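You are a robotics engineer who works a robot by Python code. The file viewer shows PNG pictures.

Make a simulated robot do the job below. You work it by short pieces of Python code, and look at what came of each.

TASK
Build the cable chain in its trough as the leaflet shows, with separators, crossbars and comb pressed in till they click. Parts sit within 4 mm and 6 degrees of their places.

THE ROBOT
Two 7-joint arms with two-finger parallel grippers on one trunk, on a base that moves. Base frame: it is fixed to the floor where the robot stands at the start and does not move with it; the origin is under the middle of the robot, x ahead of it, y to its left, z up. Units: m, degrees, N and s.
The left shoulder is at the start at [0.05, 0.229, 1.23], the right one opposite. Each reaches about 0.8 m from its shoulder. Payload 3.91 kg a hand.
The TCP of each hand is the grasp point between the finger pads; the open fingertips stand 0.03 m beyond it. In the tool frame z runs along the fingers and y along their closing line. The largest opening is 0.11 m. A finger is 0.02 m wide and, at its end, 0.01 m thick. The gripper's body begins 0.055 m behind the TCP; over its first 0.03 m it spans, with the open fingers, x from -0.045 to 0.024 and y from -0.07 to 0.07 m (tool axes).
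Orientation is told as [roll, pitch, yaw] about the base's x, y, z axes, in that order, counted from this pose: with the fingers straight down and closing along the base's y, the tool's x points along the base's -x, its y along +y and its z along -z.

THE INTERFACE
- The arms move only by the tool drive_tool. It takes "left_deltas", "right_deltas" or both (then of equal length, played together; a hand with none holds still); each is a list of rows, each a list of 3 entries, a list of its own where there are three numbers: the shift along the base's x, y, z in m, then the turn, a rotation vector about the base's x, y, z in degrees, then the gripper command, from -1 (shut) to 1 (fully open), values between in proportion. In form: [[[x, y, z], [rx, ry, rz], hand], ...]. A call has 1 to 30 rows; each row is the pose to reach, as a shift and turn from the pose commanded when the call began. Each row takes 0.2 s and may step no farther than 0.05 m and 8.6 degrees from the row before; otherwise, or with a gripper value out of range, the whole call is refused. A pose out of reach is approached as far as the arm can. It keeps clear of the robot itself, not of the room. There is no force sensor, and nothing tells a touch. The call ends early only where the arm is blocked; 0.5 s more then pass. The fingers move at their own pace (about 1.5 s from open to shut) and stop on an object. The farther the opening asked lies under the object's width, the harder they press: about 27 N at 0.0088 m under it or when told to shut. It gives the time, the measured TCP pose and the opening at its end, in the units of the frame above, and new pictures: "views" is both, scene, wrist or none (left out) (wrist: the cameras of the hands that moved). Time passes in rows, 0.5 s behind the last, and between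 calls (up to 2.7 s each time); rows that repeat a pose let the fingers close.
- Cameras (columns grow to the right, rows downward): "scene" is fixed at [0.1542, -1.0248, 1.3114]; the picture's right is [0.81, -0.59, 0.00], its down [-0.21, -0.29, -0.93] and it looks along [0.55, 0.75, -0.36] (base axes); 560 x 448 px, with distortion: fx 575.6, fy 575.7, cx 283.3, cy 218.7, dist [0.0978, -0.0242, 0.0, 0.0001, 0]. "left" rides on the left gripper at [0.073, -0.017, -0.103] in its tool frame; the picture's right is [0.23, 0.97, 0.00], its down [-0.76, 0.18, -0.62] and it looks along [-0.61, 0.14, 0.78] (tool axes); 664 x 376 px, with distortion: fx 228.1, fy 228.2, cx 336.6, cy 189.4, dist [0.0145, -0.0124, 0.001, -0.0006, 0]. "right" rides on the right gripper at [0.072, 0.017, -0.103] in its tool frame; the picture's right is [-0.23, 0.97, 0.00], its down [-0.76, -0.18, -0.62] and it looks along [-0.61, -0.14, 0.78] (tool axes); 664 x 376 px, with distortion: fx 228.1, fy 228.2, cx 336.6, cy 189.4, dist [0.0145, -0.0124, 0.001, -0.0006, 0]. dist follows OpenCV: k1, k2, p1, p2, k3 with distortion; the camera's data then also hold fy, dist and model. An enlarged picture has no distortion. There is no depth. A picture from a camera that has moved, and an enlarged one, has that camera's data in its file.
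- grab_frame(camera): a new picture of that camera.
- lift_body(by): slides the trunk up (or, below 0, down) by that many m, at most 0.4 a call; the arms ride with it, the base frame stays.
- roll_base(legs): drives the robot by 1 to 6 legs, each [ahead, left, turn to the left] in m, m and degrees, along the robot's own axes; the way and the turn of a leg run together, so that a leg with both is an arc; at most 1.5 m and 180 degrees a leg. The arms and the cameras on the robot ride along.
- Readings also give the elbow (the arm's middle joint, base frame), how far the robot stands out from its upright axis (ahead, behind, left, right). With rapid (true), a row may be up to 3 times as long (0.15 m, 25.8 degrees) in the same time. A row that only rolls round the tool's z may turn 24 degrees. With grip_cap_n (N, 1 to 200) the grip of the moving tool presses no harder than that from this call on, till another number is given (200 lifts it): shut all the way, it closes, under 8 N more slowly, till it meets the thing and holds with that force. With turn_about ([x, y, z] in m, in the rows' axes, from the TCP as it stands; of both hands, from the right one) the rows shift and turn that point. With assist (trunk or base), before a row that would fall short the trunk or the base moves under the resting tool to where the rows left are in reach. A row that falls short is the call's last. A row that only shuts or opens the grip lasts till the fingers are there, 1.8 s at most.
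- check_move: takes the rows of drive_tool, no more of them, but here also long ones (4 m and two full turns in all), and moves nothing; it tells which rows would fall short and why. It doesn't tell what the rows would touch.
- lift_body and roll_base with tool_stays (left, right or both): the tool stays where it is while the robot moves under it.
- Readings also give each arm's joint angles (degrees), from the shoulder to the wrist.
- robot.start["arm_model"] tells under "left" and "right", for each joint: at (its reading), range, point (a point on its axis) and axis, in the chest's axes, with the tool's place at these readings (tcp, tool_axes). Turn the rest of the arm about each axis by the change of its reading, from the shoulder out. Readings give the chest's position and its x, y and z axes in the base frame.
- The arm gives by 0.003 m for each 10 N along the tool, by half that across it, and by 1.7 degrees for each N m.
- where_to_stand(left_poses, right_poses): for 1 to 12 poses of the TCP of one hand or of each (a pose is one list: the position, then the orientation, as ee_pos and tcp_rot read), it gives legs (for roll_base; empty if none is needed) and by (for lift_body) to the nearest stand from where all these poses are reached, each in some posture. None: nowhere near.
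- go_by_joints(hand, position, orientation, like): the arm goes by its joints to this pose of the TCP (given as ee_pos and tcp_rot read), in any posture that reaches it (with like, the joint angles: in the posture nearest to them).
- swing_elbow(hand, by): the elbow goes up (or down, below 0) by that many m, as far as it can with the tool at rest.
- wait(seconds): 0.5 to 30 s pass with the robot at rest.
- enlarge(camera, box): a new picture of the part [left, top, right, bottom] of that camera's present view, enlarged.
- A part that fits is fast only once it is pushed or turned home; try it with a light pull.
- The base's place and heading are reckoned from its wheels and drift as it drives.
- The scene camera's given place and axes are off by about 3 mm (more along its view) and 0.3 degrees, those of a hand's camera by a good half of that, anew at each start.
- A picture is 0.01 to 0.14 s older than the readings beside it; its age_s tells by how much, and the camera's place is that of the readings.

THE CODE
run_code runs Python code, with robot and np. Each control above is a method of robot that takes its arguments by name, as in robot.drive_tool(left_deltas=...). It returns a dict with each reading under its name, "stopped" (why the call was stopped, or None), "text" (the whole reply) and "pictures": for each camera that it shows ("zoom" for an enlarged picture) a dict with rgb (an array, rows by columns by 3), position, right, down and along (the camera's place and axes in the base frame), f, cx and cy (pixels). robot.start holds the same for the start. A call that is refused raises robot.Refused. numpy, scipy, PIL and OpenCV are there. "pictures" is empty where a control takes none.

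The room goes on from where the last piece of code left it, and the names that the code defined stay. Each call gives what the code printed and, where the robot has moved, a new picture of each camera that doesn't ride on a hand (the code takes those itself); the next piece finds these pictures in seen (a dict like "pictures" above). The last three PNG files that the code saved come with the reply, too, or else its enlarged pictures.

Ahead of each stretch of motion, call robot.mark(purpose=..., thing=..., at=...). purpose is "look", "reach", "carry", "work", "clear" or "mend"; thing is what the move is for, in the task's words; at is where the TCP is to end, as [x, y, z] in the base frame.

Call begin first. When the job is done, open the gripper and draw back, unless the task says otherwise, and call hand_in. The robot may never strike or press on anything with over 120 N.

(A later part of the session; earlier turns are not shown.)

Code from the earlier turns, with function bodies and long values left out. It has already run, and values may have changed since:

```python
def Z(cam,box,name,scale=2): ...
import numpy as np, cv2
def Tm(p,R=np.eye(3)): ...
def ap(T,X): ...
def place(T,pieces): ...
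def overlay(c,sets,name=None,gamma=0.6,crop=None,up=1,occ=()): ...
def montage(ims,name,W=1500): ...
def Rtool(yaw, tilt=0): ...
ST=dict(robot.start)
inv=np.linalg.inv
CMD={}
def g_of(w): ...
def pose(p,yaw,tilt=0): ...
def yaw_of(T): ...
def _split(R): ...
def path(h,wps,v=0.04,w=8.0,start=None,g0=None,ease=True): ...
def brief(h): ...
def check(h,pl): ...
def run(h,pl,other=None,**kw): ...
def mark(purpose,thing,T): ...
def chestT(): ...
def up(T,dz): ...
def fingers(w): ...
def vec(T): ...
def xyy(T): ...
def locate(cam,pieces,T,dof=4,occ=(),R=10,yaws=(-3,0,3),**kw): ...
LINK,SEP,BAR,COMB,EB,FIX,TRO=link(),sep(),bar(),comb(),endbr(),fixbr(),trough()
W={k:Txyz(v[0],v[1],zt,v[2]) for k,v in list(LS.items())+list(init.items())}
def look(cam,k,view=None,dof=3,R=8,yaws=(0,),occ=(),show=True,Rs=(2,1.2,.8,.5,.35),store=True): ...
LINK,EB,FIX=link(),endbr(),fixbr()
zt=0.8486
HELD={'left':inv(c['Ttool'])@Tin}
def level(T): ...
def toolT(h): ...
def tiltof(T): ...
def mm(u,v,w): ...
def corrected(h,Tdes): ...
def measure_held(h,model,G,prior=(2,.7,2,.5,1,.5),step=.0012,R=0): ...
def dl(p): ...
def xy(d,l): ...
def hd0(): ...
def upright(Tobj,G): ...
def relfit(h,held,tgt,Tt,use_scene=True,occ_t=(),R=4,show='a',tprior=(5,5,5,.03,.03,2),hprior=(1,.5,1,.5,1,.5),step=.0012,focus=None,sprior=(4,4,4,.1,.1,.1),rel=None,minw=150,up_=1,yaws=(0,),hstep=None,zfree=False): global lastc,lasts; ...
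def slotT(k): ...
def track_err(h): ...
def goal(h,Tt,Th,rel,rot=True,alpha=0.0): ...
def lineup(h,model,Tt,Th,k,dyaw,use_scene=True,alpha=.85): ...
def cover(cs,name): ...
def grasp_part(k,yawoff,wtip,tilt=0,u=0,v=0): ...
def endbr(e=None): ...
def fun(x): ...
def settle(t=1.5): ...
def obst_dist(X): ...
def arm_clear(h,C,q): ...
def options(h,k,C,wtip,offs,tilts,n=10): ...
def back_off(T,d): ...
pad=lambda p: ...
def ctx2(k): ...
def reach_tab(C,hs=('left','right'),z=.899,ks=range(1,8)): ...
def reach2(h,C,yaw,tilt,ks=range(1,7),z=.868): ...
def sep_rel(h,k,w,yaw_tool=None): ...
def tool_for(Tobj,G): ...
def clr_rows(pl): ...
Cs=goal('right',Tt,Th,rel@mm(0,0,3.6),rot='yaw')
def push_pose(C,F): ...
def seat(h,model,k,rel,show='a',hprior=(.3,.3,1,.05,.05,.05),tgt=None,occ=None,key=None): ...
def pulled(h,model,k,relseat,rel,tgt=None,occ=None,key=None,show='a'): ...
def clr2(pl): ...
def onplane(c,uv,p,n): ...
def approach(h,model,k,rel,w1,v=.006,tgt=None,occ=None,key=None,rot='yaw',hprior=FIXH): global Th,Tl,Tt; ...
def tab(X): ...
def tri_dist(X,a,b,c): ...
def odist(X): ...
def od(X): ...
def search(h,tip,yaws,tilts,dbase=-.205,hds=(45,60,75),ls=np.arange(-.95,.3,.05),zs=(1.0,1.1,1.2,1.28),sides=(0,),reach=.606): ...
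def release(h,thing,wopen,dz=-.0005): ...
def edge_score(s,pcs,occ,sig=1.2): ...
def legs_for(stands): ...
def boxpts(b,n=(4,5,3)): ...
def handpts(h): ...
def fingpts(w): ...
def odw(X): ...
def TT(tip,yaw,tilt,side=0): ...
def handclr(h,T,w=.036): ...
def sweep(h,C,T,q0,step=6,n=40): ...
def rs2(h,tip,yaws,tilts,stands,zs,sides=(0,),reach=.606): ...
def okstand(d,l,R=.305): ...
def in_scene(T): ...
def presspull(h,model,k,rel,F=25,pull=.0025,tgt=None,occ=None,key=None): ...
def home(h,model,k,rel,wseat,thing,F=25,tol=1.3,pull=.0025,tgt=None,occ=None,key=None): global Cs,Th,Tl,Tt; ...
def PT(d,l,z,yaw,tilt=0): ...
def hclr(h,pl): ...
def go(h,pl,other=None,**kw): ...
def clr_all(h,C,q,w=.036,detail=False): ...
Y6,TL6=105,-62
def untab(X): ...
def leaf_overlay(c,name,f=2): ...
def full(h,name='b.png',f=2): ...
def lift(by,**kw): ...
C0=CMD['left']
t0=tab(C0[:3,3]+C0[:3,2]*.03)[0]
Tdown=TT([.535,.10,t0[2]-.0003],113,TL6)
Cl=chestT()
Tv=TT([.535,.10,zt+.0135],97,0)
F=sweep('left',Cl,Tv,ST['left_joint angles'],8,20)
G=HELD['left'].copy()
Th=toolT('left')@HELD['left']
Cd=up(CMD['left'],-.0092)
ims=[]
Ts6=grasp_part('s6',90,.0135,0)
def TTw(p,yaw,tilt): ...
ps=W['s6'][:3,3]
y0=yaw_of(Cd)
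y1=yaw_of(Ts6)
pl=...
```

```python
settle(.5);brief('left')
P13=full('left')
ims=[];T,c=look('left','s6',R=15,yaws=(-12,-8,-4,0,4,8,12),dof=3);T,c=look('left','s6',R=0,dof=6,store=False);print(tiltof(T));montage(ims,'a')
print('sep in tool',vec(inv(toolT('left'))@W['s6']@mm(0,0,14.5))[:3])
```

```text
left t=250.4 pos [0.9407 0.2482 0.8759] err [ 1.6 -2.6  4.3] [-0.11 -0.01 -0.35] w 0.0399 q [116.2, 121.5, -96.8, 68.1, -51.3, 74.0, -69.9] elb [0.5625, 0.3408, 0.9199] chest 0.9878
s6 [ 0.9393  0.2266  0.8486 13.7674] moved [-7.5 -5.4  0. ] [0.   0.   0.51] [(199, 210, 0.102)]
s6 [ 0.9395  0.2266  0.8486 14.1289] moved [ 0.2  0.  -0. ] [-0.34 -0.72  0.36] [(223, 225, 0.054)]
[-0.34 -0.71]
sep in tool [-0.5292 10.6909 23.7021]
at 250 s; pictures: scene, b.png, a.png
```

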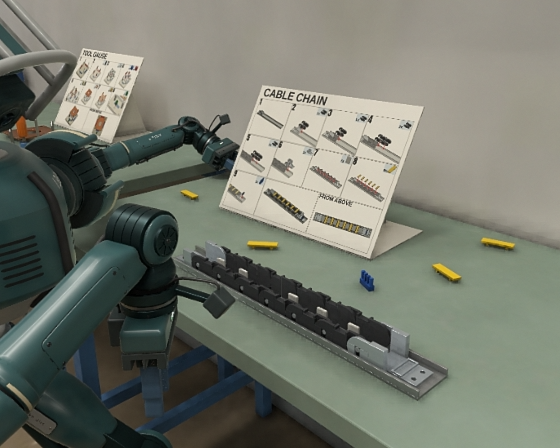

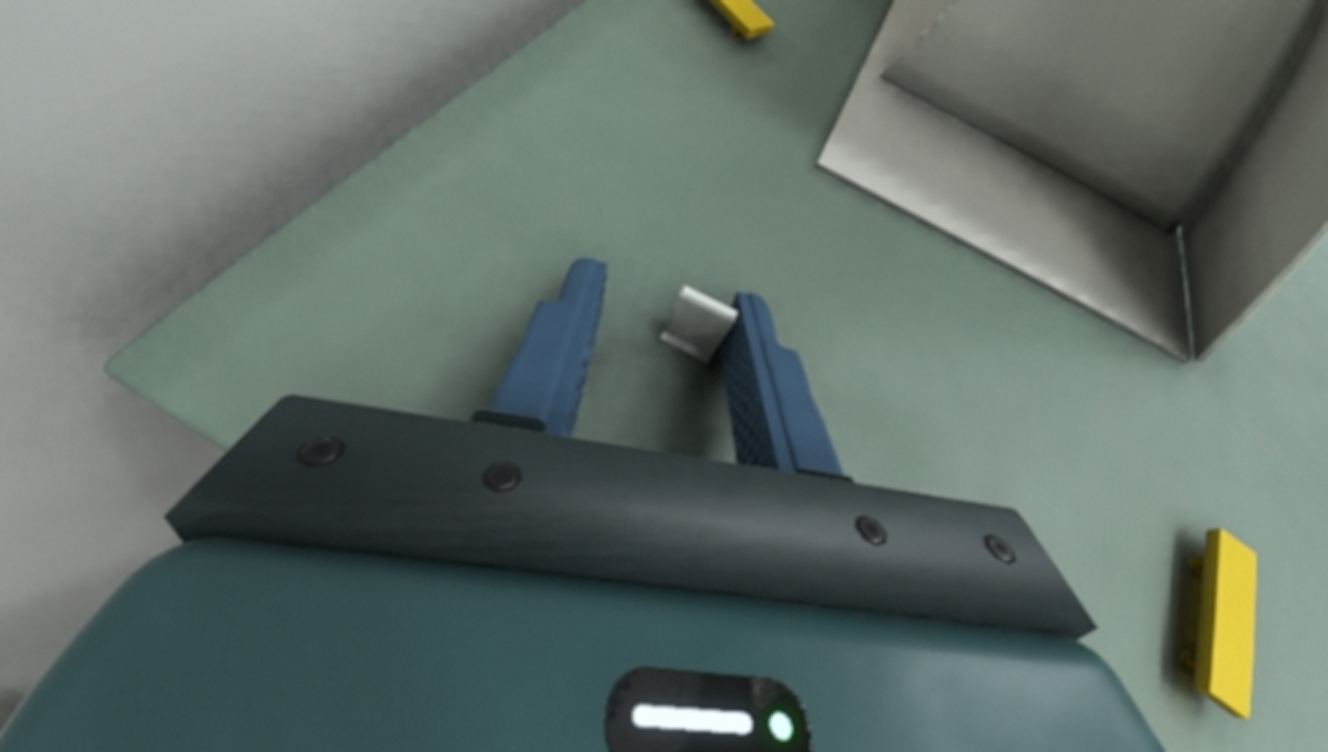

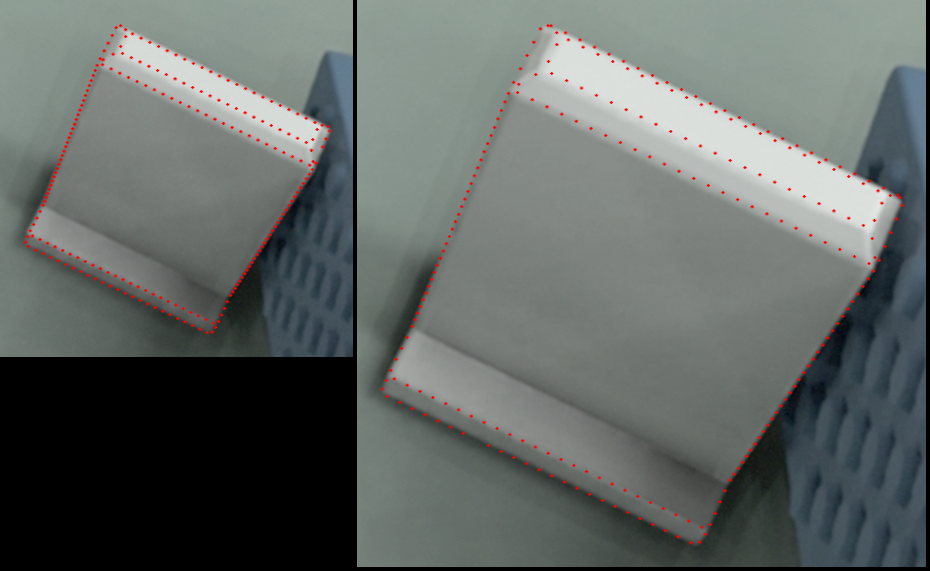

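```python
Ts6=grasp_part('s6',90,.0135,0);ps=W['s6'][:3,3];y0=yaw_of(Cd);y1=yaw_of(Ts6)
Ta=up(Cd,.007);Ta[:3,3]+=Cd[:3,1]*.001
Tb=up(Cd,.012);Tb[:3,3]+=Cd[:3,1]*.0105
mark('reach','separator',Ts6)
go('left',path('left',[dict(T=Ta,v=.004),dict(T=Tb,v=.006)]))
ims=[];T,c=look('left','s6',R=12,yaws=(-8,-4,0,4,8),dof=3);T,c=look('left','s6',R=0,dof=6,store=False);print(tiltof(T));montage(ims,'a')
print('sep in tool',vec(inv(toolT('left'))@W['s6']@mm(0,0,14.5))[:3])
```

```text
left t=251.9 pos [0.9323 0.2432 0.8845] err [ 2.2 -2.2  0.9] [ 0.31  0.07 -0.18] w 0.04 q [114.6, 123.0, -94.5, 72.0, -51.9, 73.5, -67.3] elb [0.5558, 0.3479, 0.9228] chest 0.9878
s6 [ 0.9416  0.2267  0.8486 13.6267] moved [2.3 0.1 0. ] [ 0.    0.   -0.14] [(188, 214, 0.066)]
s6 [ 0.9416  0.2269  0.8493 13.7238] moved [-0.   0.2  0.7] [-1.2  -0.28  0.09] [(240, 241, 0.04)]
[-1.2  -0.28]
sep in tool [-9.1964  0.1453 28.3436]
at 252 s; pictures: scene, a.png
```

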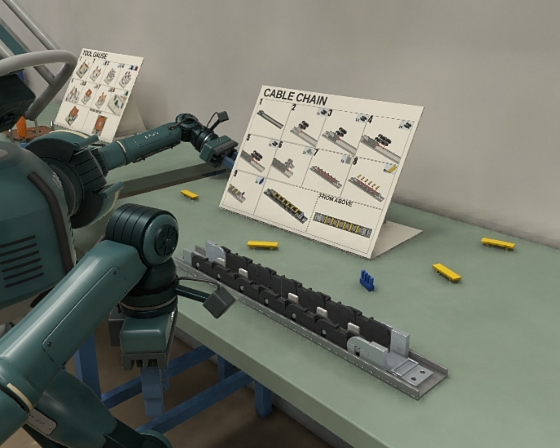

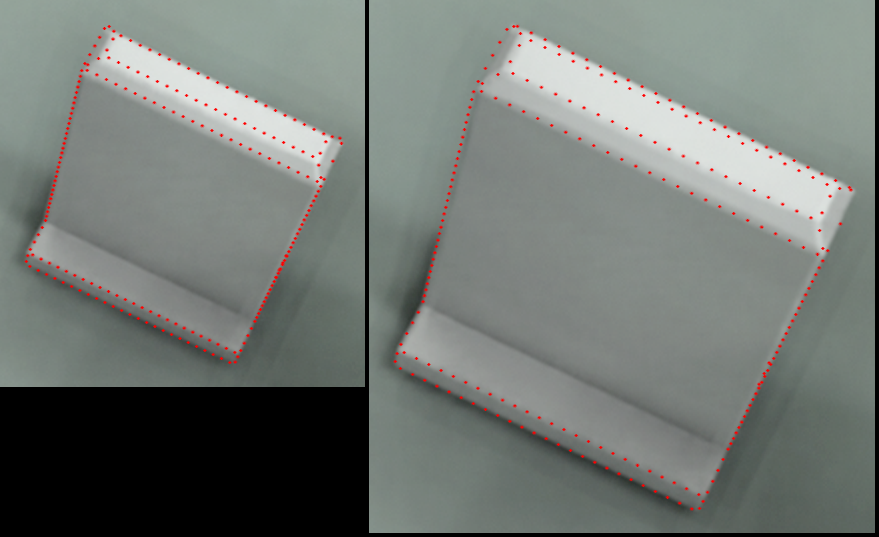

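```python
Ts6=grasp_part('s6',90,.0135,0);off=CMD['left'][:3,3]-toolT('left')[:3,3];print(off*1000)
ps=W['s6'][:3,3]+off*[1,1,0];y0=yaw_of(CMD['left']);y1=yaw_of(Ts6)
pl=path('left',[dict(T=TTw(ps+[0,0,.025],y0+(y1-y0)*.5,-32)),dict(T=TTw(ps+[0,0,.0135],y1,0),g=g_of(.036))])
go('left',pl);settle(.6)
ims=[];T,c=look('left','s6',R=6,yaws=(-4,0,4),dof=3);montage(ims,'a')
print('sep in tool',vec(inv(toolT('left'))@W['s6'])[:3],clr_all('left',chestT(),ST['left_joint angles'],detail=True))
```

```text
[-1.0507  0.8857 -0.9121]
left t=254.1 pos [0.9418 0.2259 0.8943] err [ 1.3 -1.6  2.2] [0.24 0.27 0.27] w 0.036 q [82.9, 97.5, -64.5, 66.7, -96.7, 107.6, -60.3] elb [0.664, 0.2876, 0.9974] chest 0.9856
s6 [ 0.9413  0.227   0.8486 14.1866] moved [-0.3  0.4  0. ] [0.   0.   0.56] [(224, 251, 0.073)]
sep in tool [-1.8879  0.1629 44.5538] {'hand_leaf': 0.098, 'hand_wall': 0.08, 'hand_tab': 0.1, 'arm_leaf': 0.085, 'arm_wall': 0.096, 'arm_tab': 0.086, 'fing': 0.103}
at 255 s; pictures: scene, a.png
```

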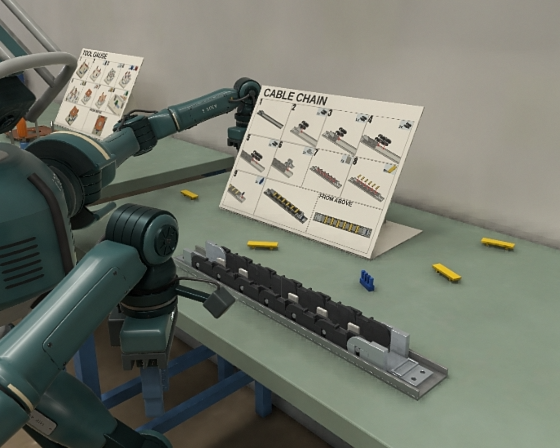

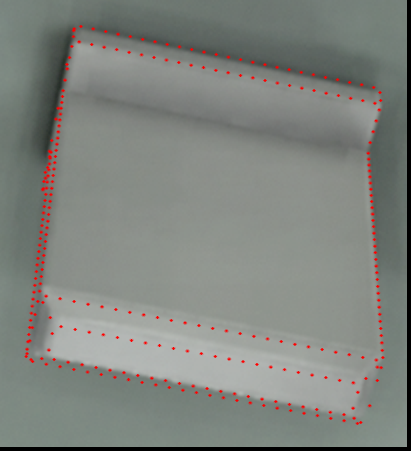

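```python
G=inv(toolT('left'))@level(W['s6'])
run('left',[(CMD['left'].copy(),-1)])
ims=[measure_held('left',SEP,G,R=3,step=.0007,prior=(2,1,.7,.3,1,1))];montage(ims,'a')
tipb=np.r_[dl(W['b6'][:3,3]),zt+.009];yb=xyy(W['b6'])[3]-hd0();print(tipb,yb)
for z in(.987,1.1,1.23):
    C=chestT();C[2,3]=z
    for y,tl in((156,-25),(148,-30),(148,-40),(140,-35),(140,-45),(132,-45)):
        T=TT(tipb,y,tl);F=sweep('left',C,T,[100,90,-100,60,-60,60,-30],8,16);F=F[F[:,8]>.03] if len(F) else F
        if len(F)==0: print(z,y,tl,'none');continue
        mid=(z+ap(T,np.array([0,0,-.19]))[2])/2;i=np.abs(F[:,9]-(mid-.01)).argmin()
        print(z,y,tl,[float(x) for x in handclr('left',T)],'arm best %.3f, at level elbow %.3f (z %.2f)'%(F[:,10].max(),F[i,10],F[i,9]),F[i,:7].round(0))
```

```text
left t=255.4 pos [0.9422 0.2255 0.8943] err [ 1.7 -2.   2.2] [0.05 0.22 0.07] w 0.0171 q [82.9, 97.5, -64.5, 66.7, -96.6, 107.4, -60.4] elb [0.664, 0.2876, 0.9974] chest 0.9856
held [ 0.28 -1.25  0.87 -0.5   0.23 -0.24] [(124, 131, 0.064)]
[ 0.5993 -0.0781  0.8576] -114.30846511802112
0.987 156 -25 [0.018, 0.013, 0.072] arm best -0.008, at level elbow -0.014 (z 1.01) [ 148.   85. -140.   75.  -96.   75.   20.]
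0.987 148 -30 [0.016, 0.022, 0.064] arm best 0.001, at level elbow -0.000 (z 1.00) [ 24.  93. -16.  79. -95.  69.  11.]
0.987 148 -40 [0.006, 0.045, 0.049] arm best 0.005, at level elbow 0.003 (z 1.00) [ 77.  98. -72.  87. -99.  56.  16.]
0.987 140 -35 [0.021, 0.03, 0.057] arm best 0.017, at level elbow 0.015 (z 1.00) [ 62.  95. -56.  80. -89.  62.   1.]
0.987 140 -45 [0.023, 0.051, 0.041] arm best 0.023, at level elbow 0.023 (z 0.99) [ 89. 100. -84.  87. -92.  50.   3.]
0.987 132 -45 [0.033, 0.045, 0.041] arm best 0.043, at level elbow 0.043 (z 0.99) [ 90. 100. -85.  83. -81.  51. -13.]
1.1 156 -25 [0.018, 0.013, 0.072] arm best -0.018, at level elbow -0.018 (z 1.07) [  20.   84.  -21.   76. -104.   64.   22.]
1.1 148 -30 [0.016, 0.022, 0.064] arm best -0.004, at level elbow -0.004 (z 1.09) [ 134.   92. -143.   79.  -96.   52.   14.]
1.1 148 -40 [0.006, 0.045, 0.049] arm best 0.001, at level elbow 0.001 (z 1.05) [ 140.  101. -143.   86. -110.   47.   17.]
1.1 140 -35 [0.021, 0.03, 0.057] arm best 0.013, at level elbow 0.013 (z 1.07) [ 140.   97. -144.   80.  -95.   49.    1.]
1.1 140 -45 [0.023, 0.051, 0.041] arm best 0.023, at level elbow 0.023 (z 1.05) [ 133.  104. -138.   85. -100.   39.    2.]
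1.1 132 -45 [0.033, 0.045, 0.041] arm best 0.042, at level elbow 0.042 (z 1.05) [ 135.  103. -139.   80.  -86.   40.  -17.]
1.23 156 -25 [0.018, 0.013, 0.072] arm best -0.027, at level elbow -0.027 (z 1.13) [  16.   71.  -24.   66. -112.   52.   19.]
1.23 148 -30 [0.016, 0.022, 0.064] arm best -0.011, at level elbow -0.011 (z 1.15) [  10.   76.  -26.   69. -104.   41.   11.]
1.23 148 -40 [0.006, 0.045, 0.049] arm best -0.005, at level elbow -0.005 (z 1.17) [   2.   81.  -30.   75. -110.   22.   25.]
1.23 140 -35 [0.021, 0.03, 0.057] arm best 0.007, at level elbow 0.007 (z 1.17) [  7.  79. -30.  69. -89.  30.  -4.]
1.23 140 -45 [0.023, 0.051, 0.041] arm best 0.018, at level elbow 0.018 (z 1.18) [  3.  83. -37.  72. -81.  10.  -6.]
1.23 132 -45 [0.033, 0.045, 0.041] arm best 0.036, at level elbow 0.036 (z 1.18) [  3.  82. -36.  67. -45.  16. -49.]
at 255 s; pictures: scene, a.png
```

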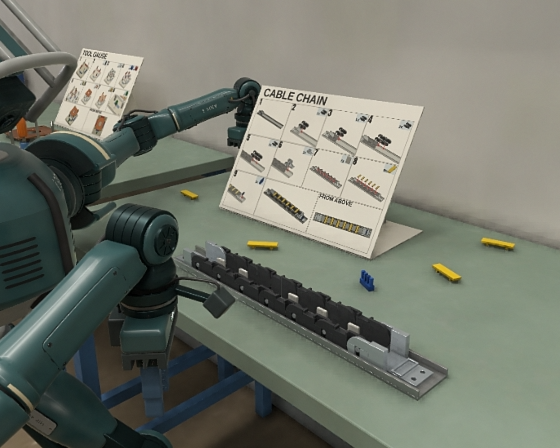

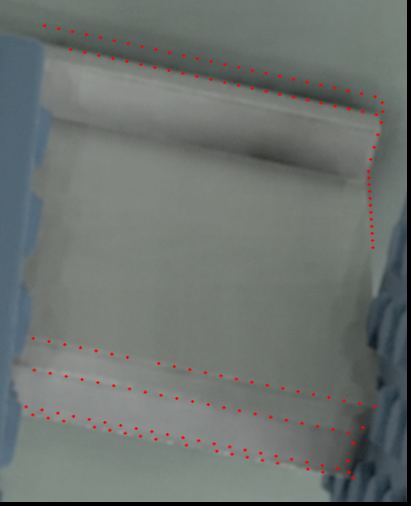

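```python
HELD['left']=G@mm(.2,0,0)
print([float(min(handclr('left',up(CMD['left'],z))[:2])) for z in np.arange(0,.16,.02)])
k=3;W['L3']=W['L2']@mm(59.8,0,0);W['L3'][2,3]=.851
mark('carry','separator',up(W['L3'],.047))
lift(.145)
for h in CMD: CMD[h]=up(CMD[h],.145)
rel=sep_rel('left',k,0,188)
Tg=upright(W['L3']@rel@mm(0,0,24),HELD['left']);print(Tg[:3,3],yaw_of(Tg)%360,_split(Tg[:3,:3]))
pl=path('left',[dict(T=PT(.38,.085,1.025,112)),dict(T=PT(.27,-.05,1.0,132)),dict(T=PT(.20,-.26,.975,160)),dict(T=pose(Tg[:3,3]+[.008,.012,.038],yaw_of(Tg))),dict(T=up(Tg,.018),v=.025),dict(T=Tg,v=.02)])
print(len(pl),check('left',pl),[float(min(handclr('left',T)[:2])) for T,g in pl])
```

```text
[0.083, 0.083, 0.078, 0.068, 0.062, 0.061, 0.061, 0.061]
None chest [0.2448, -0.0576, 1.1305]
left cmd+dz [0.9405 0.2275 1.0371] read [0.9422 0.2253 1.0376]
right cmd+dz [ 0.364  -0.4645  1.0229] read [ 0.3621 -0.466   1.0217]
[ 0.6072 -0.3434  0.9196] 187.3517341619798 (np.float64(-172.6482658380202), array([0.   , 0.313, 0.   ]))
22 every row is in reach [0.045, 0.022, 0.02, 0.023, 0.03, 0.042, 0.058, 0.071, 0.083, 0.091, 0.099, 0.106, 0.114, 0.123, 0.134, 0.148, 0.164, 0.181, 0.197, 0.204, 0.198, 0.194]
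at 258 s; pictures: scene
```

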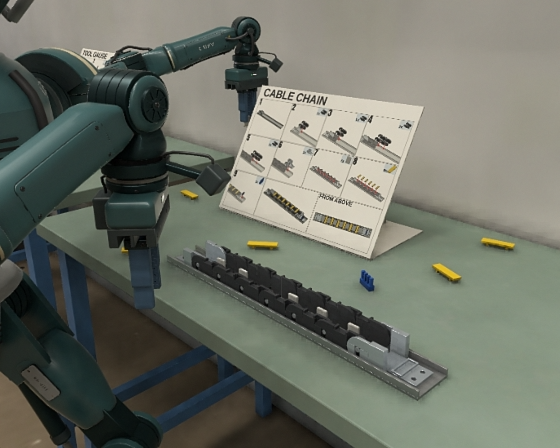

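```python
pl=path('left',[dict(T=PT(.40,.115,1.025,108)),dict(T=PT(.27,-.04,1.0,132)),dict(T=PT(.20,-.26,.975,160)),dict(T=pose(Tg[:3,3]+[.008,.012,.038],yaw_of(Tg))),dict(T=up(Tg,.018),v=.025),dict(T=Tg,v=.02)])
print(hclr('left',pl))
mark('carry','separator',up(Tg,-.0204))
go('left',pl);settle(1.3)
Tt,Th,Tl=relfit('left',SEP,LINK,W['L3'],occ_t=ctx2(3),R=6,hprior=(1,.7,1,.7,1,.5),hstep=.0007,zfree=True);print(vec(inv(Tt@rel)@Th).round(2))
print(clr_all('left',chestT(),ST['left_joint angles'],detail=True))
```

```text
0.026
left t=263.2 pos [ 0.6089 -0.3461  0.9195] err [ 1.7 -2.7 -0.1] [-0.13  0.2   0.15] w 0.0171 q [77.3, 25.4, -78.0, 96.4, -101.0, 97.6, 124.0] elb [0.7224, -0.0688, 1.0701] chest 1.1332
los -1.75 46.0
fit [(128, 133, 0.057), (533, 590, 0.088), (110, 116, 0.045), (431, 460, 0.097)] 
 hand only [  0.41   0.49  23.77   0.29   1.57 179.54] 
 both      [   0.69   -0.16   22.53    0.13   -0.93 -179.97]  slip [-0.26  0.63 -1.04  0.79 -0.02 -0.1 ] 
 target [  0.605   -0.3453   0.8528 -82.269 ]
[-0.69  0.16 22.53  0.59  0.08  0.03]
{'hand_leaf': 0.193, 'hand_wall': 0.447, 'hand_tab': 0.127, 'arm_leaf': 0.104, 'arm_wall': 0.334, 'arm_tab': 0.164, 'fing': 0.225}
at 264 s; pictures: scene, a.png
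```

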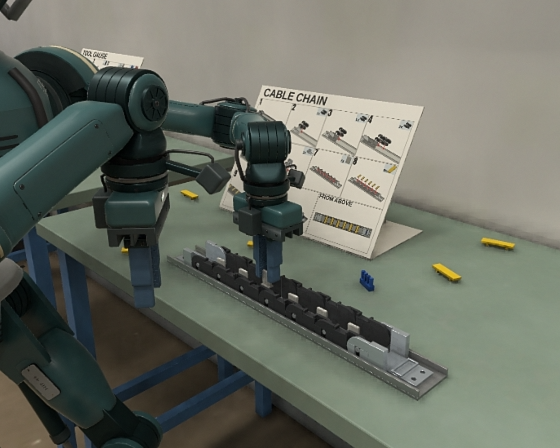

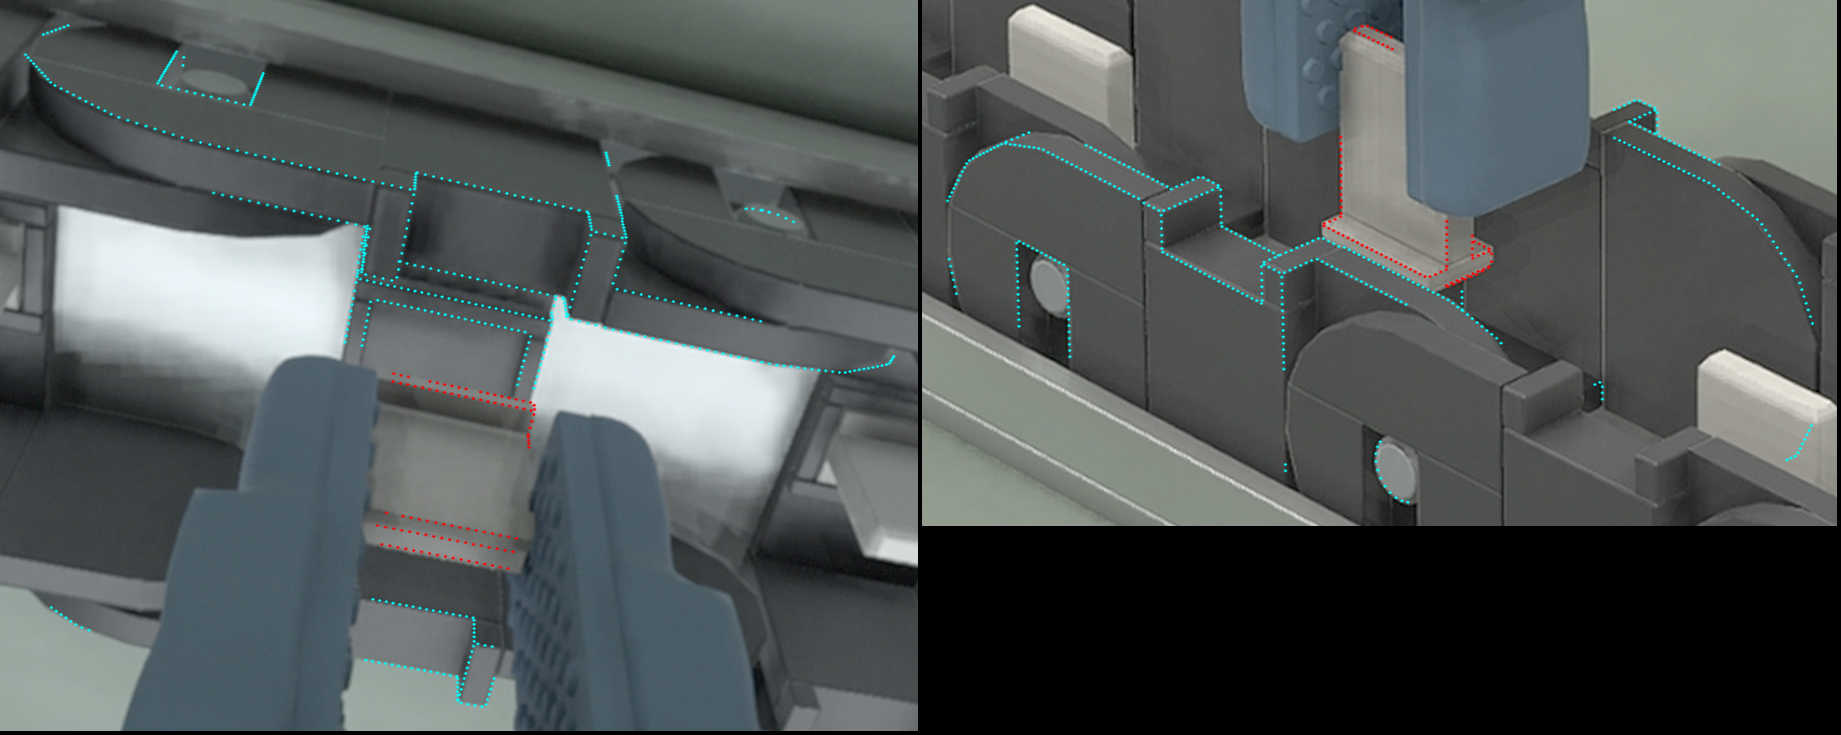

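```python
approach('left',SEP,3,rel,8.5)
r=vec(inv(Tt@rel)@Th)
if np.abs(r[:2]).max()<1.3 and 7<r[2]<10.5: home('left',SEP,3,rel,3.6,'separator',pull=.003)
```

```text
step [  0.1   0.7 -14. ]
left t=265.3 pos [ 0.6089 -0.3453  0.9073] err [ 1.6 -2.6  1.8] [-0.13  0.2   0.18] w 0.0171 q [76.1, 25.5, -78.8, 96.2, -102.2, 96.4, 123.8] elb [0.7221, -0.0665, 1.0668] chest 1.1332
los -0.25 47.9
fit [(80, 91, 0.079), (507, 543, 0.079), (19, 19, 0.128), (417, 451, 0.094)] 
 hand only [  0.58  -0.45   8.83  -0.08   1.13 179.97] 
 both      [  0.54  -0.5    8.79  -0.11   1.13 179.99]  slip [ 0.   -0.02 -0.01  0.01  0.   -0.  ] 
 target [  0.6055  -0.3462   0.853  -82.2822]
  REL [-0.54  0.5   8.79  0.72  0.07 -0.  ] tilt [0.1  0.09]
step [ 0.4  0.6 -5.2]
left t=267.1 pos [ 0.6087 -0.346   0.9025] err [ 1.  -3.9  3.7] [-0.14  0.3   0.17] w 0.0171 q [75.6, 25.7, -79.0, 96.2, -102.6, 95.8, 123.6] elb [0.7229, -0.0693, 1.0671] chest 1.1333
los -0.5 44.7
fit [(75, 93, 0.08), (503, 524, 0.091), (19, 21, 0.046), (405, 439, 0.088)] 
 hand only [  0.05   0.02   4.65   0.03   1.25 179.92] 
 both      [   0.1    -0.15    4.21    0.     -1.23 -179.98]  slip [-0.2  -0.02 -0.05  0.01  0.01 -0.01] 
 target [  0.6057  -0.3449   0.8517 -82.3271]
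  REL [-0.1   0.15  4.21  0.78  0.    0.01] tilt [0.09 0.12]
left t=269.0 pos [ 0.6092 -0.344   0.9056] err [ 1.5 -1.9  2.3] [-0.13  0.2   0.17] w 0.0171 q [75.9, 25.7, -78.8, 96.3, -102.4, 96.2, 123.7] elb [0.7272, -0.0677, 1.067] chest 1.1331
los -0.5 51.2
fit [(45, 62, 0.035), (502, 522, 0.075), (19, 19, 0.169), (406, 438, 0.092)] 
 hand only [   0.3    -0.04    4.24    0.55   -1.15 -179.85] 
 both      [   0.16   -0.21    3.7     0.45   -1.13 -179.89]  slip [-0.06 -0.02 -0.16  0.    0.   -0.  ] 
 target [  0.6059  -0.3456   0.8558 -82.2376]
  REL [-0.16  0.21  3.7   0.72  0.28  0.1 ] link lifted 4.0 [0.12 0.31]
  link moved in scene frame [-0.27 -1.01  3.73]
at 269 s; pictures: scene, a.png, b.png
```

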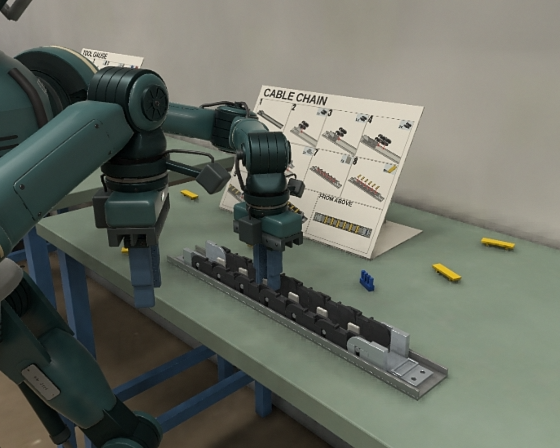

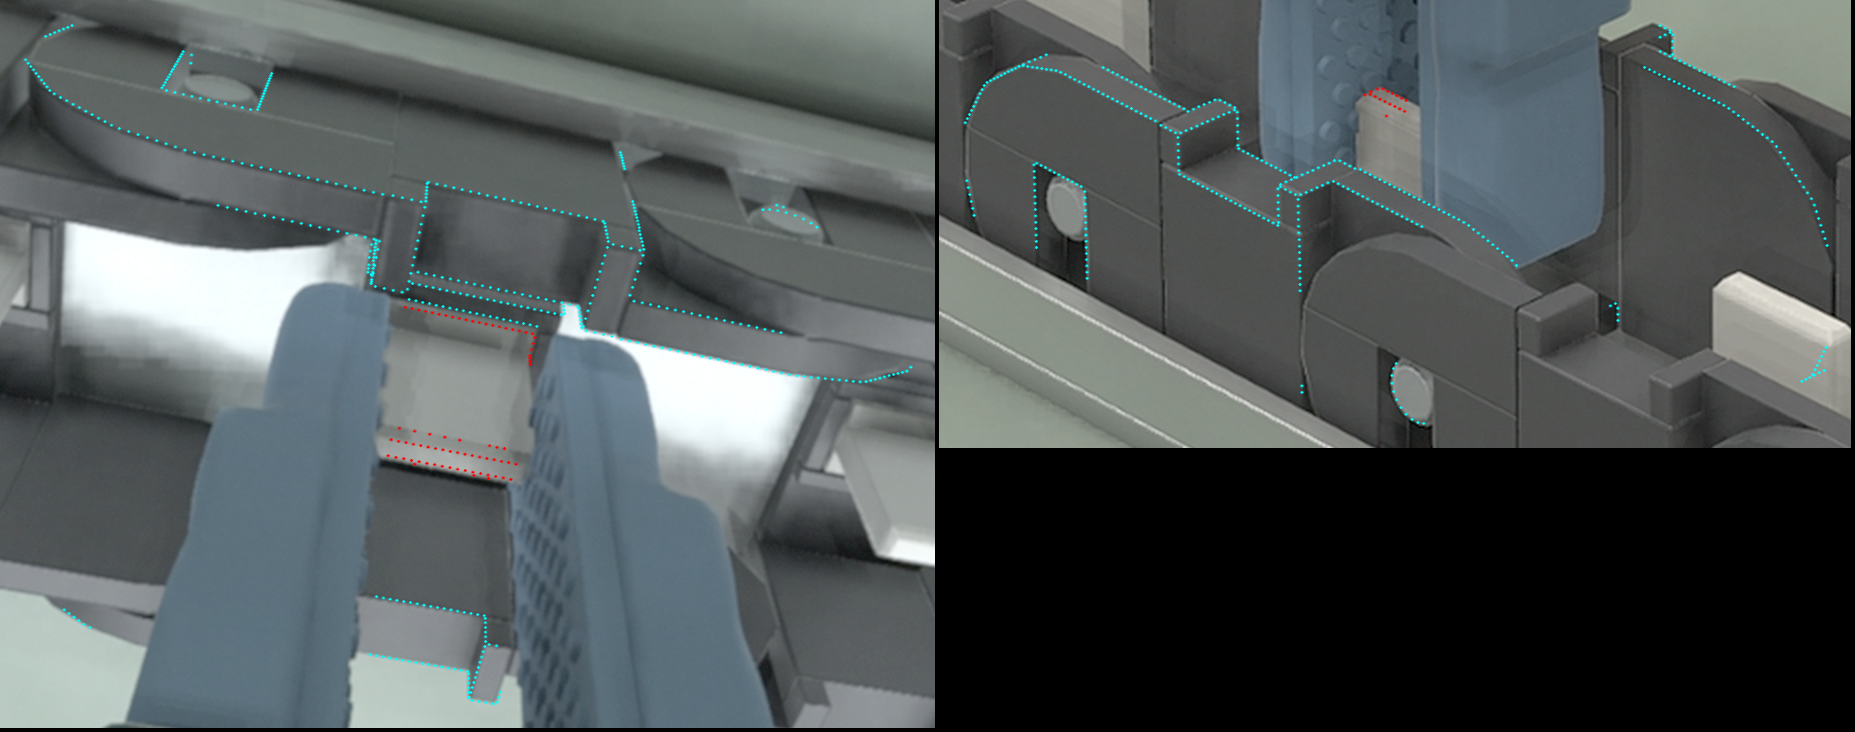

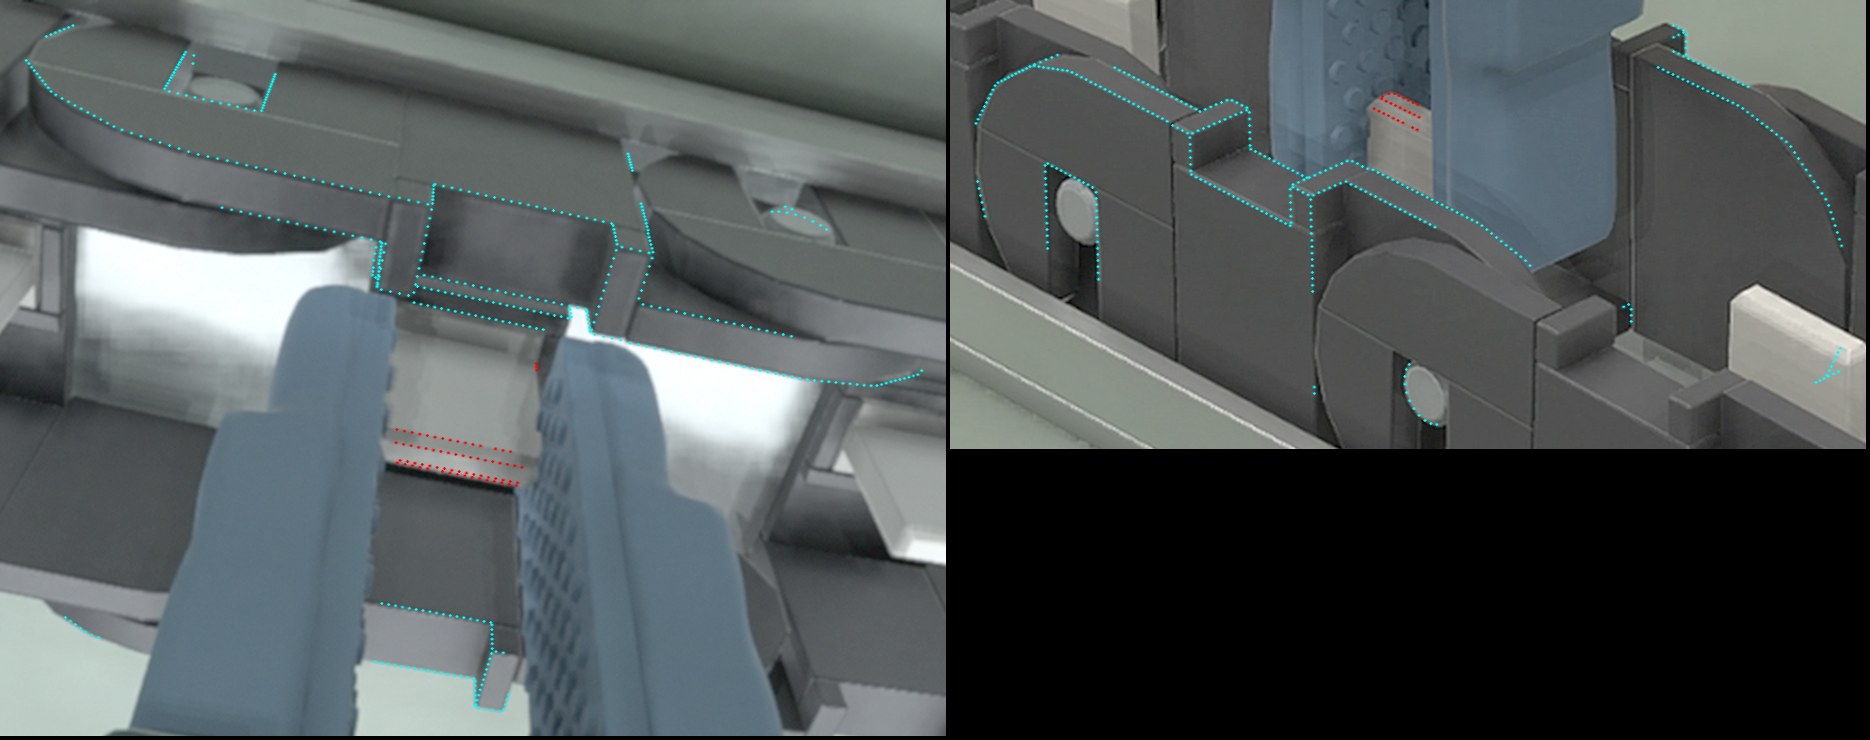

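```python
for b in BAR: print((b*1000).round(2).tolist())
Tb3=grasp_part('b3',90,.0064,0);print(yaw_of(Tb3)%360)
Cd=up(Cs,-.001)
pl=path('left',[dict(T=up(Cd,.035),v=.018),dict(T=PT(.19,-.33,.945,150),g=g_of(.034)),dict(T=up(Tb3,.024),v=.03)],start=Cd,g0=g_of(.03))
print(len(pl),check('left',pl),hclr('left',pl))
release('left','separator',.030,dz=-.001)
mark('reach','crossbar',Tb3);go('left',pl);settle(1.2)
ims=[];T,c=look('left','b3',R=6,yaws=(-3,0,3),dof=4);montage(ims,'a')
print('bar in tool',vec(inv(toolT('left'))@W['b3'])[:3],clr_all('left',chestT(),ST['left_joint angles'],detail=True))
c=Z('scene',[170,220,460,410],'b',1)
```

```text
[[-8.15, -29.15, 6.9], [8.15, -29.15, 6.9], [8.15, 29.15, 6.9], [-8.15, 29.15, 6.9], [-8.15, -29.15, 10.9], [8.15, -29.15, 10.9], [8.15, 29.15, 10.9], [-8.15, 29.15, 10.9]]
[[-7.15, -28.15, 5.9], [7.15, -28.15, 5.9], [7.15, 28.15, 5.9], [-7.15, 28.15, 5.9], [-8.15, -29.15, 6.9], [8.15, -29.15, 6.9], [8.15, 29.15, 6.9], [-8.15, 29.15, 6.9]]
[[-5.9, 16.0, 1.2], [5.9, 16.0, 1.2], [5.9, 19.6, 1.2], [-5.9, 19.6, 1.2], [-5.9, 16.0, 5.9], [5.9, 16.0, 5.9], [5.9, 19.6, 5.9], [-5.9, 19.6, 5.9]]
[[-4.9, 17.0, 0.0], [4.9, 17.0, 0.0], [4.9, 18.6, 0.0], [-4.9, 18.6, 0.0], [-5.9, 16.0, 1.2], [5.9, 16.0, 1.2], [5.9, 19.6, 1.2], [-5.9, 19.6, 1.2]]
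[[-5.9, -19.6, 1.2], [5.9, -19.6, 1.2], [5.9, -16.0, 1.2], [-5.9, -16.0, 1.2], [-5.9, -19.6, 5.9], [5.9, -19.6, 5.9], [5.9, -16.0, 5.9], [-5.9, -16.0, 5.9]]
[[-4.9, -18.6, 0.0], [4.9, -18.6, 0.0], [4.9, -17.0, 0.0], [-4.9, -17.0, 0.0], [-5.9, -19.6, 1.2], [5.9, -19.6, 1.2], [5.9, -16.0, 1.2], [-5.9, -16.0, 1.2]]
136.51187821086947
11 every row is in reach 0.075
left t=269.9 pos [ 0.6099 -0.3443  0.901 ] err [ 2.2 -2.2  1.7] [-0.14  0.3   0.17] w 0.0297 q [75.6, 25.7, -79.0, 96.1, -102.6, 95.9, 123.5] elb [0.7253, -0.0657, 1.0658] chest 1.1332
left t=272.6 pos [ 0.7173 -0.1714  0.9118] err [ 1.5 -0.9  2.8] [ 0.07  0.07 -0.31] w 0.0339 q [72.1, 62.6, -74.8, 115.9, -97.6, 92.9, 55.7] elb [0.7499, 0.1249, 1.0896] chest 1.1332
b3 [ 0.7151 -0.1673  0.8468 46.6861] moved [-0.7  3.2 -1.8] [0.   0.   0.17] [(233, 237, 0.023)]
bar in tool [-3.8235 -1.9222 64.3507] {'hand_leaf': 0.076, 'hand_wall': 0.322, 'hand_tab': 0.119, 'arm_leaf': 0.066, 'arm_wall': 0.283, 'arm_tab': 0.163, 'fing': 0.07}
at 274 s; pictures: scene, a.png, b.png
```

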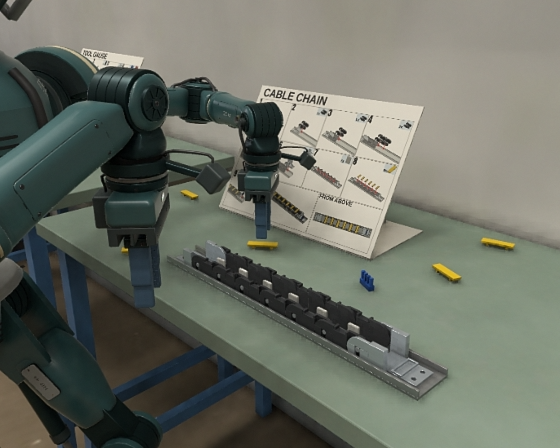

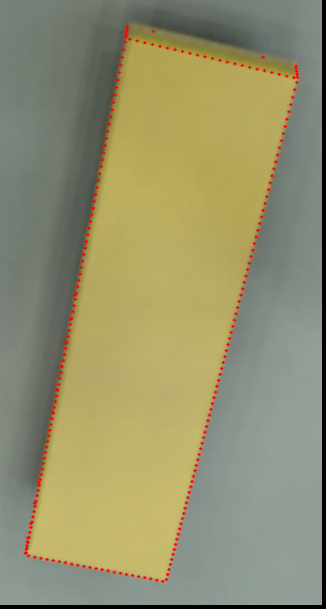

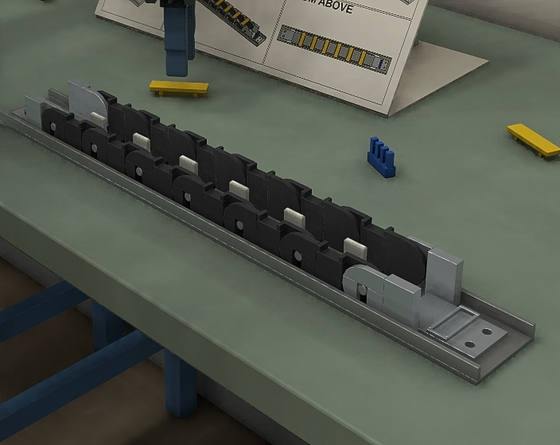

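```python
W['b3'][2,3]=zt
ims=[];T,c=look('left','b3',R=4,yaws=(0,),dof=3)
Tb3=grasp_part('b3',90,.0062,0);Cc=corrected('left',Tb3);print((Cc[:3,3]-Tb3[:3,3])*1000)
go('left',path('left',[dict(T=Cc,g=g_of(.028),v=.012)]));settle(.5)
T,c=look('left','b3',R=3,yaws=(0,),dof=4,store=False);print('bar in tool',vec(inv(toolT('left'))@T)[:3])
def fingview(h,k,model,Tobj,name='b'):
    Ts_,info,s=locate('scene',model,Tobj,3,R=12,yaws=(0,),Rs=(1.5,1,.6,.4),occ=place(toolT(h),fingers(ST[h+'_gripper_width'])))
    Tl=Ts_@inv(Tobj)@toolT(h);im=overlay(s,[place(Ts_,model),place(Tl,fingers(ST[h+'_gripper_width'])[::2])],crop=40,occ=());print(info);return im
ims.append(fingview('left','b3',BAR,T));montage(ims,'a')
```

```text
b3 [ 0.7158 -0.1679  0.8486 46.6872] moved [ 0.7 -0.6  0. ] [0. 0. 0.] [(327, 332, 0.106)]
[-0.552   0.8104 -2.1752]
left t=274.8 pos [ 0.7156 -0.1706  0.8839] err [ 0.4 -3.5  1.3] [ 0.   0.  -0.1] w 0.0276 q [68.9, 62.8, -76.3, 115.7, -100.8, 89.5, 56.1] elb [0.7464, 0.1299, 1.0821] chest 1.1332
b3 [ 0.7147 -0.1685  0.8473 46.6338] moved [-1.1 -0.6 -1.3] [ 0.    0.   -0.05] [(324, 325, 0.058)]
bar in tool [-0.7083  0.1551 35.9371]
[(162, 169, 0.1)]
at 275 s; pictures: scene, a.png
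```

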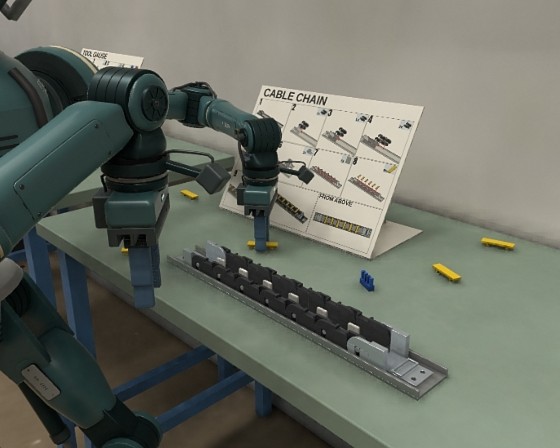

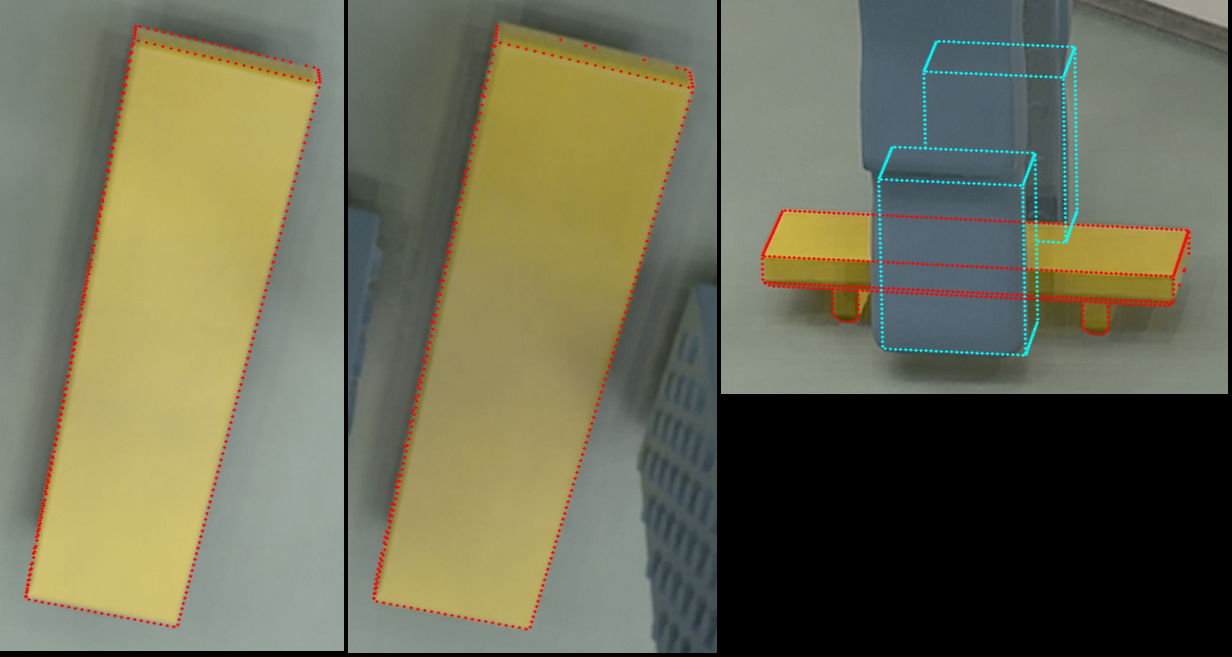

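```python
G=inv(toolT('left'))@T;Cc=up(CMD['left'],.0013);G[2,3]+=.001
run('left',[(Cc,g_of(.028)),(Cc,g_of(.028)),(Cc,-1)])
ims=[measure_held('left',BAR,G,R=2,step=.001,prior=(2,.5,2,1,1,1))]
print('bar in tool',vec(HELD['left']))
ims.append(fingview('left','b3',BAR,toolT('left')@HELD['left']));montage(ims,'a')
```

```text
left t=276.1 pos [ 0.7169 -0.17    0.8857] err [ 1.7 -2.9  1.8] [-0.07  0.07 -0.1 ] w 0.0151 q [69.1, 62.9, -76.1, 115.8, -100.6, 89.7, 56.1] elb [0.7464, 0.1299, 1.0821] chest 1.1332
held [-0.06 -0.43 -0.19 -0.52  0.57  0.36] [(85, 85, 0.018)]
bar in tool [  -0.2802    0.2186   37.1304  126.642  -126.9705    0.2757]
[(167, 173, 0.124)]
at 276 s; pictures: scene, a.png
```

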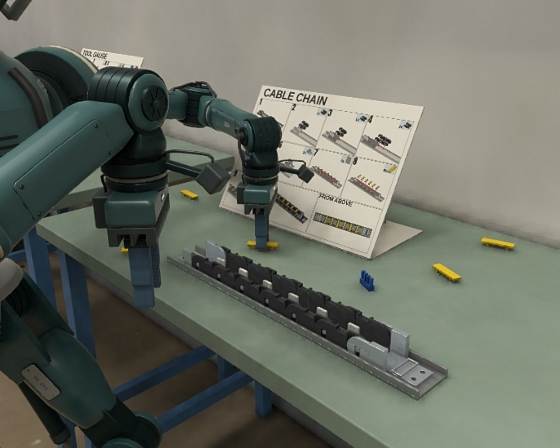

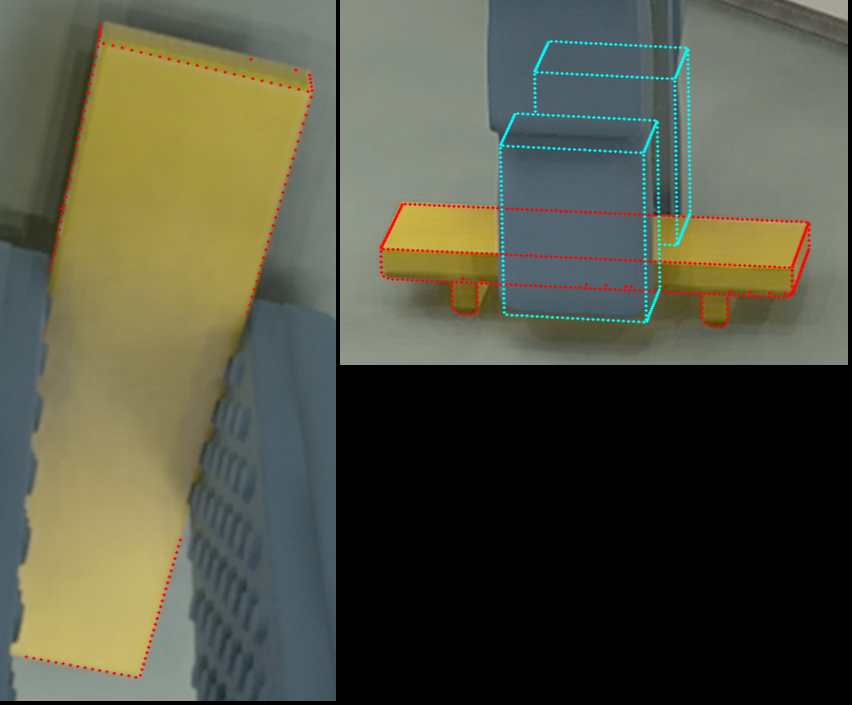

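```python
BARS_ON=set()
def ctx3(k):
    o=ctx2(k)+place(mm(0,0,3.6),SEP)
    for j in(k-1,k+1):
        if 1<=j<=6: o=o+place(mm(60*(j-k),0,3.6),SEP)+(place(mm(60*(j-k),0,24.85),BAR[:1]) if j in BARS_ON else [])
    return o
WB=24.85
k=4;W['L4']=W['L3']@mm(59.3,0,0);W['L4'][2,3]=.8515
rel=sep_rel('left',k,0,188)
Tg=upright(W['L4']@rel@mm(0,0,43),HELD['left']);C0=CMD['left'];print(Tg[:3,3],yaw_of(Tg)%360,_split(Tg[:3,:3]))
pl=path('left',[dict(T=pose(C0[:3,3]+[-.008,-.015,.04],yaw_of(C0)+4),v=.025),dict(T=pose(Tg[:3,3]+[.025,.05,.025],yaw_of(Tg)-10)),dict(T=up(Tg,.01),v=.025),dict(T=Tg,v=.02)])
print([(round(float(tab(T[:3,3])[0,0]),3),round(float(ap(T@HELD['left'],np.zeros(3))[2]-zt),3)) for T,g in pl])
mark('carry','crossbar',up(Tg,-.018))
go('left',pl);settle(1.2)
Tt,Th,Tl=relfit('left',BAR,LINK,W['L4'],occ_t=ctx3(4),R=6,hprior=(.5,1,1,1,1,.5),hstep=.001,zfree=True);print(vec(inv(Tt@rel)@Th).round(2))
```

```text
[ 0.6141 -0.404   0.9316] 187.523605207603 (np.float64(-172.476394792397), array([ 0.    , -0.2579,  0.    ]))
[(0.245, 0.014), (0.239, 0.035), (0.228, 0.047), (0.211, 0.056), (0.193, 0.062), (0.175, 0.067), (0.156, 0.07), (0.14, 0.07), (0.123, 0.065), (0.115, 0.056), (0.115, 0.046)]
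left t=278.7 pos [ 0.6175 -0.4058  0.9336] err [ 3.4 -1.8  2. ] [ 0.01 -0.06 -0.42] w 0.015 q [80.4, 15.5, -77.4, 79.3, -100.9, 97.9, 116.6] elb [0.6969, -0.1173, 1.0848] chest 1.1317
los 0.25 38.2
fit [(97, 102, 0.052), (263, 300, 0.063), (169, 171, 0.075), (336, 345, 0.079)] 
 hand only [   1.56    1.01   43.51    2.53   -1.08 -179.69] 
 both      [   1.24    0.96   43.95   -0.19   -0.05 -179.62]  slip [ 0.19  0.15 -0.2   0.26 -0.76 -0.03] 
 target [  0.6135  -0.4042   0.8516 -82.651 ]
[-1.24 -0.96 43.95  0.03 -0.12  0.37]
at 280 s; pictures: scene, a.png
```

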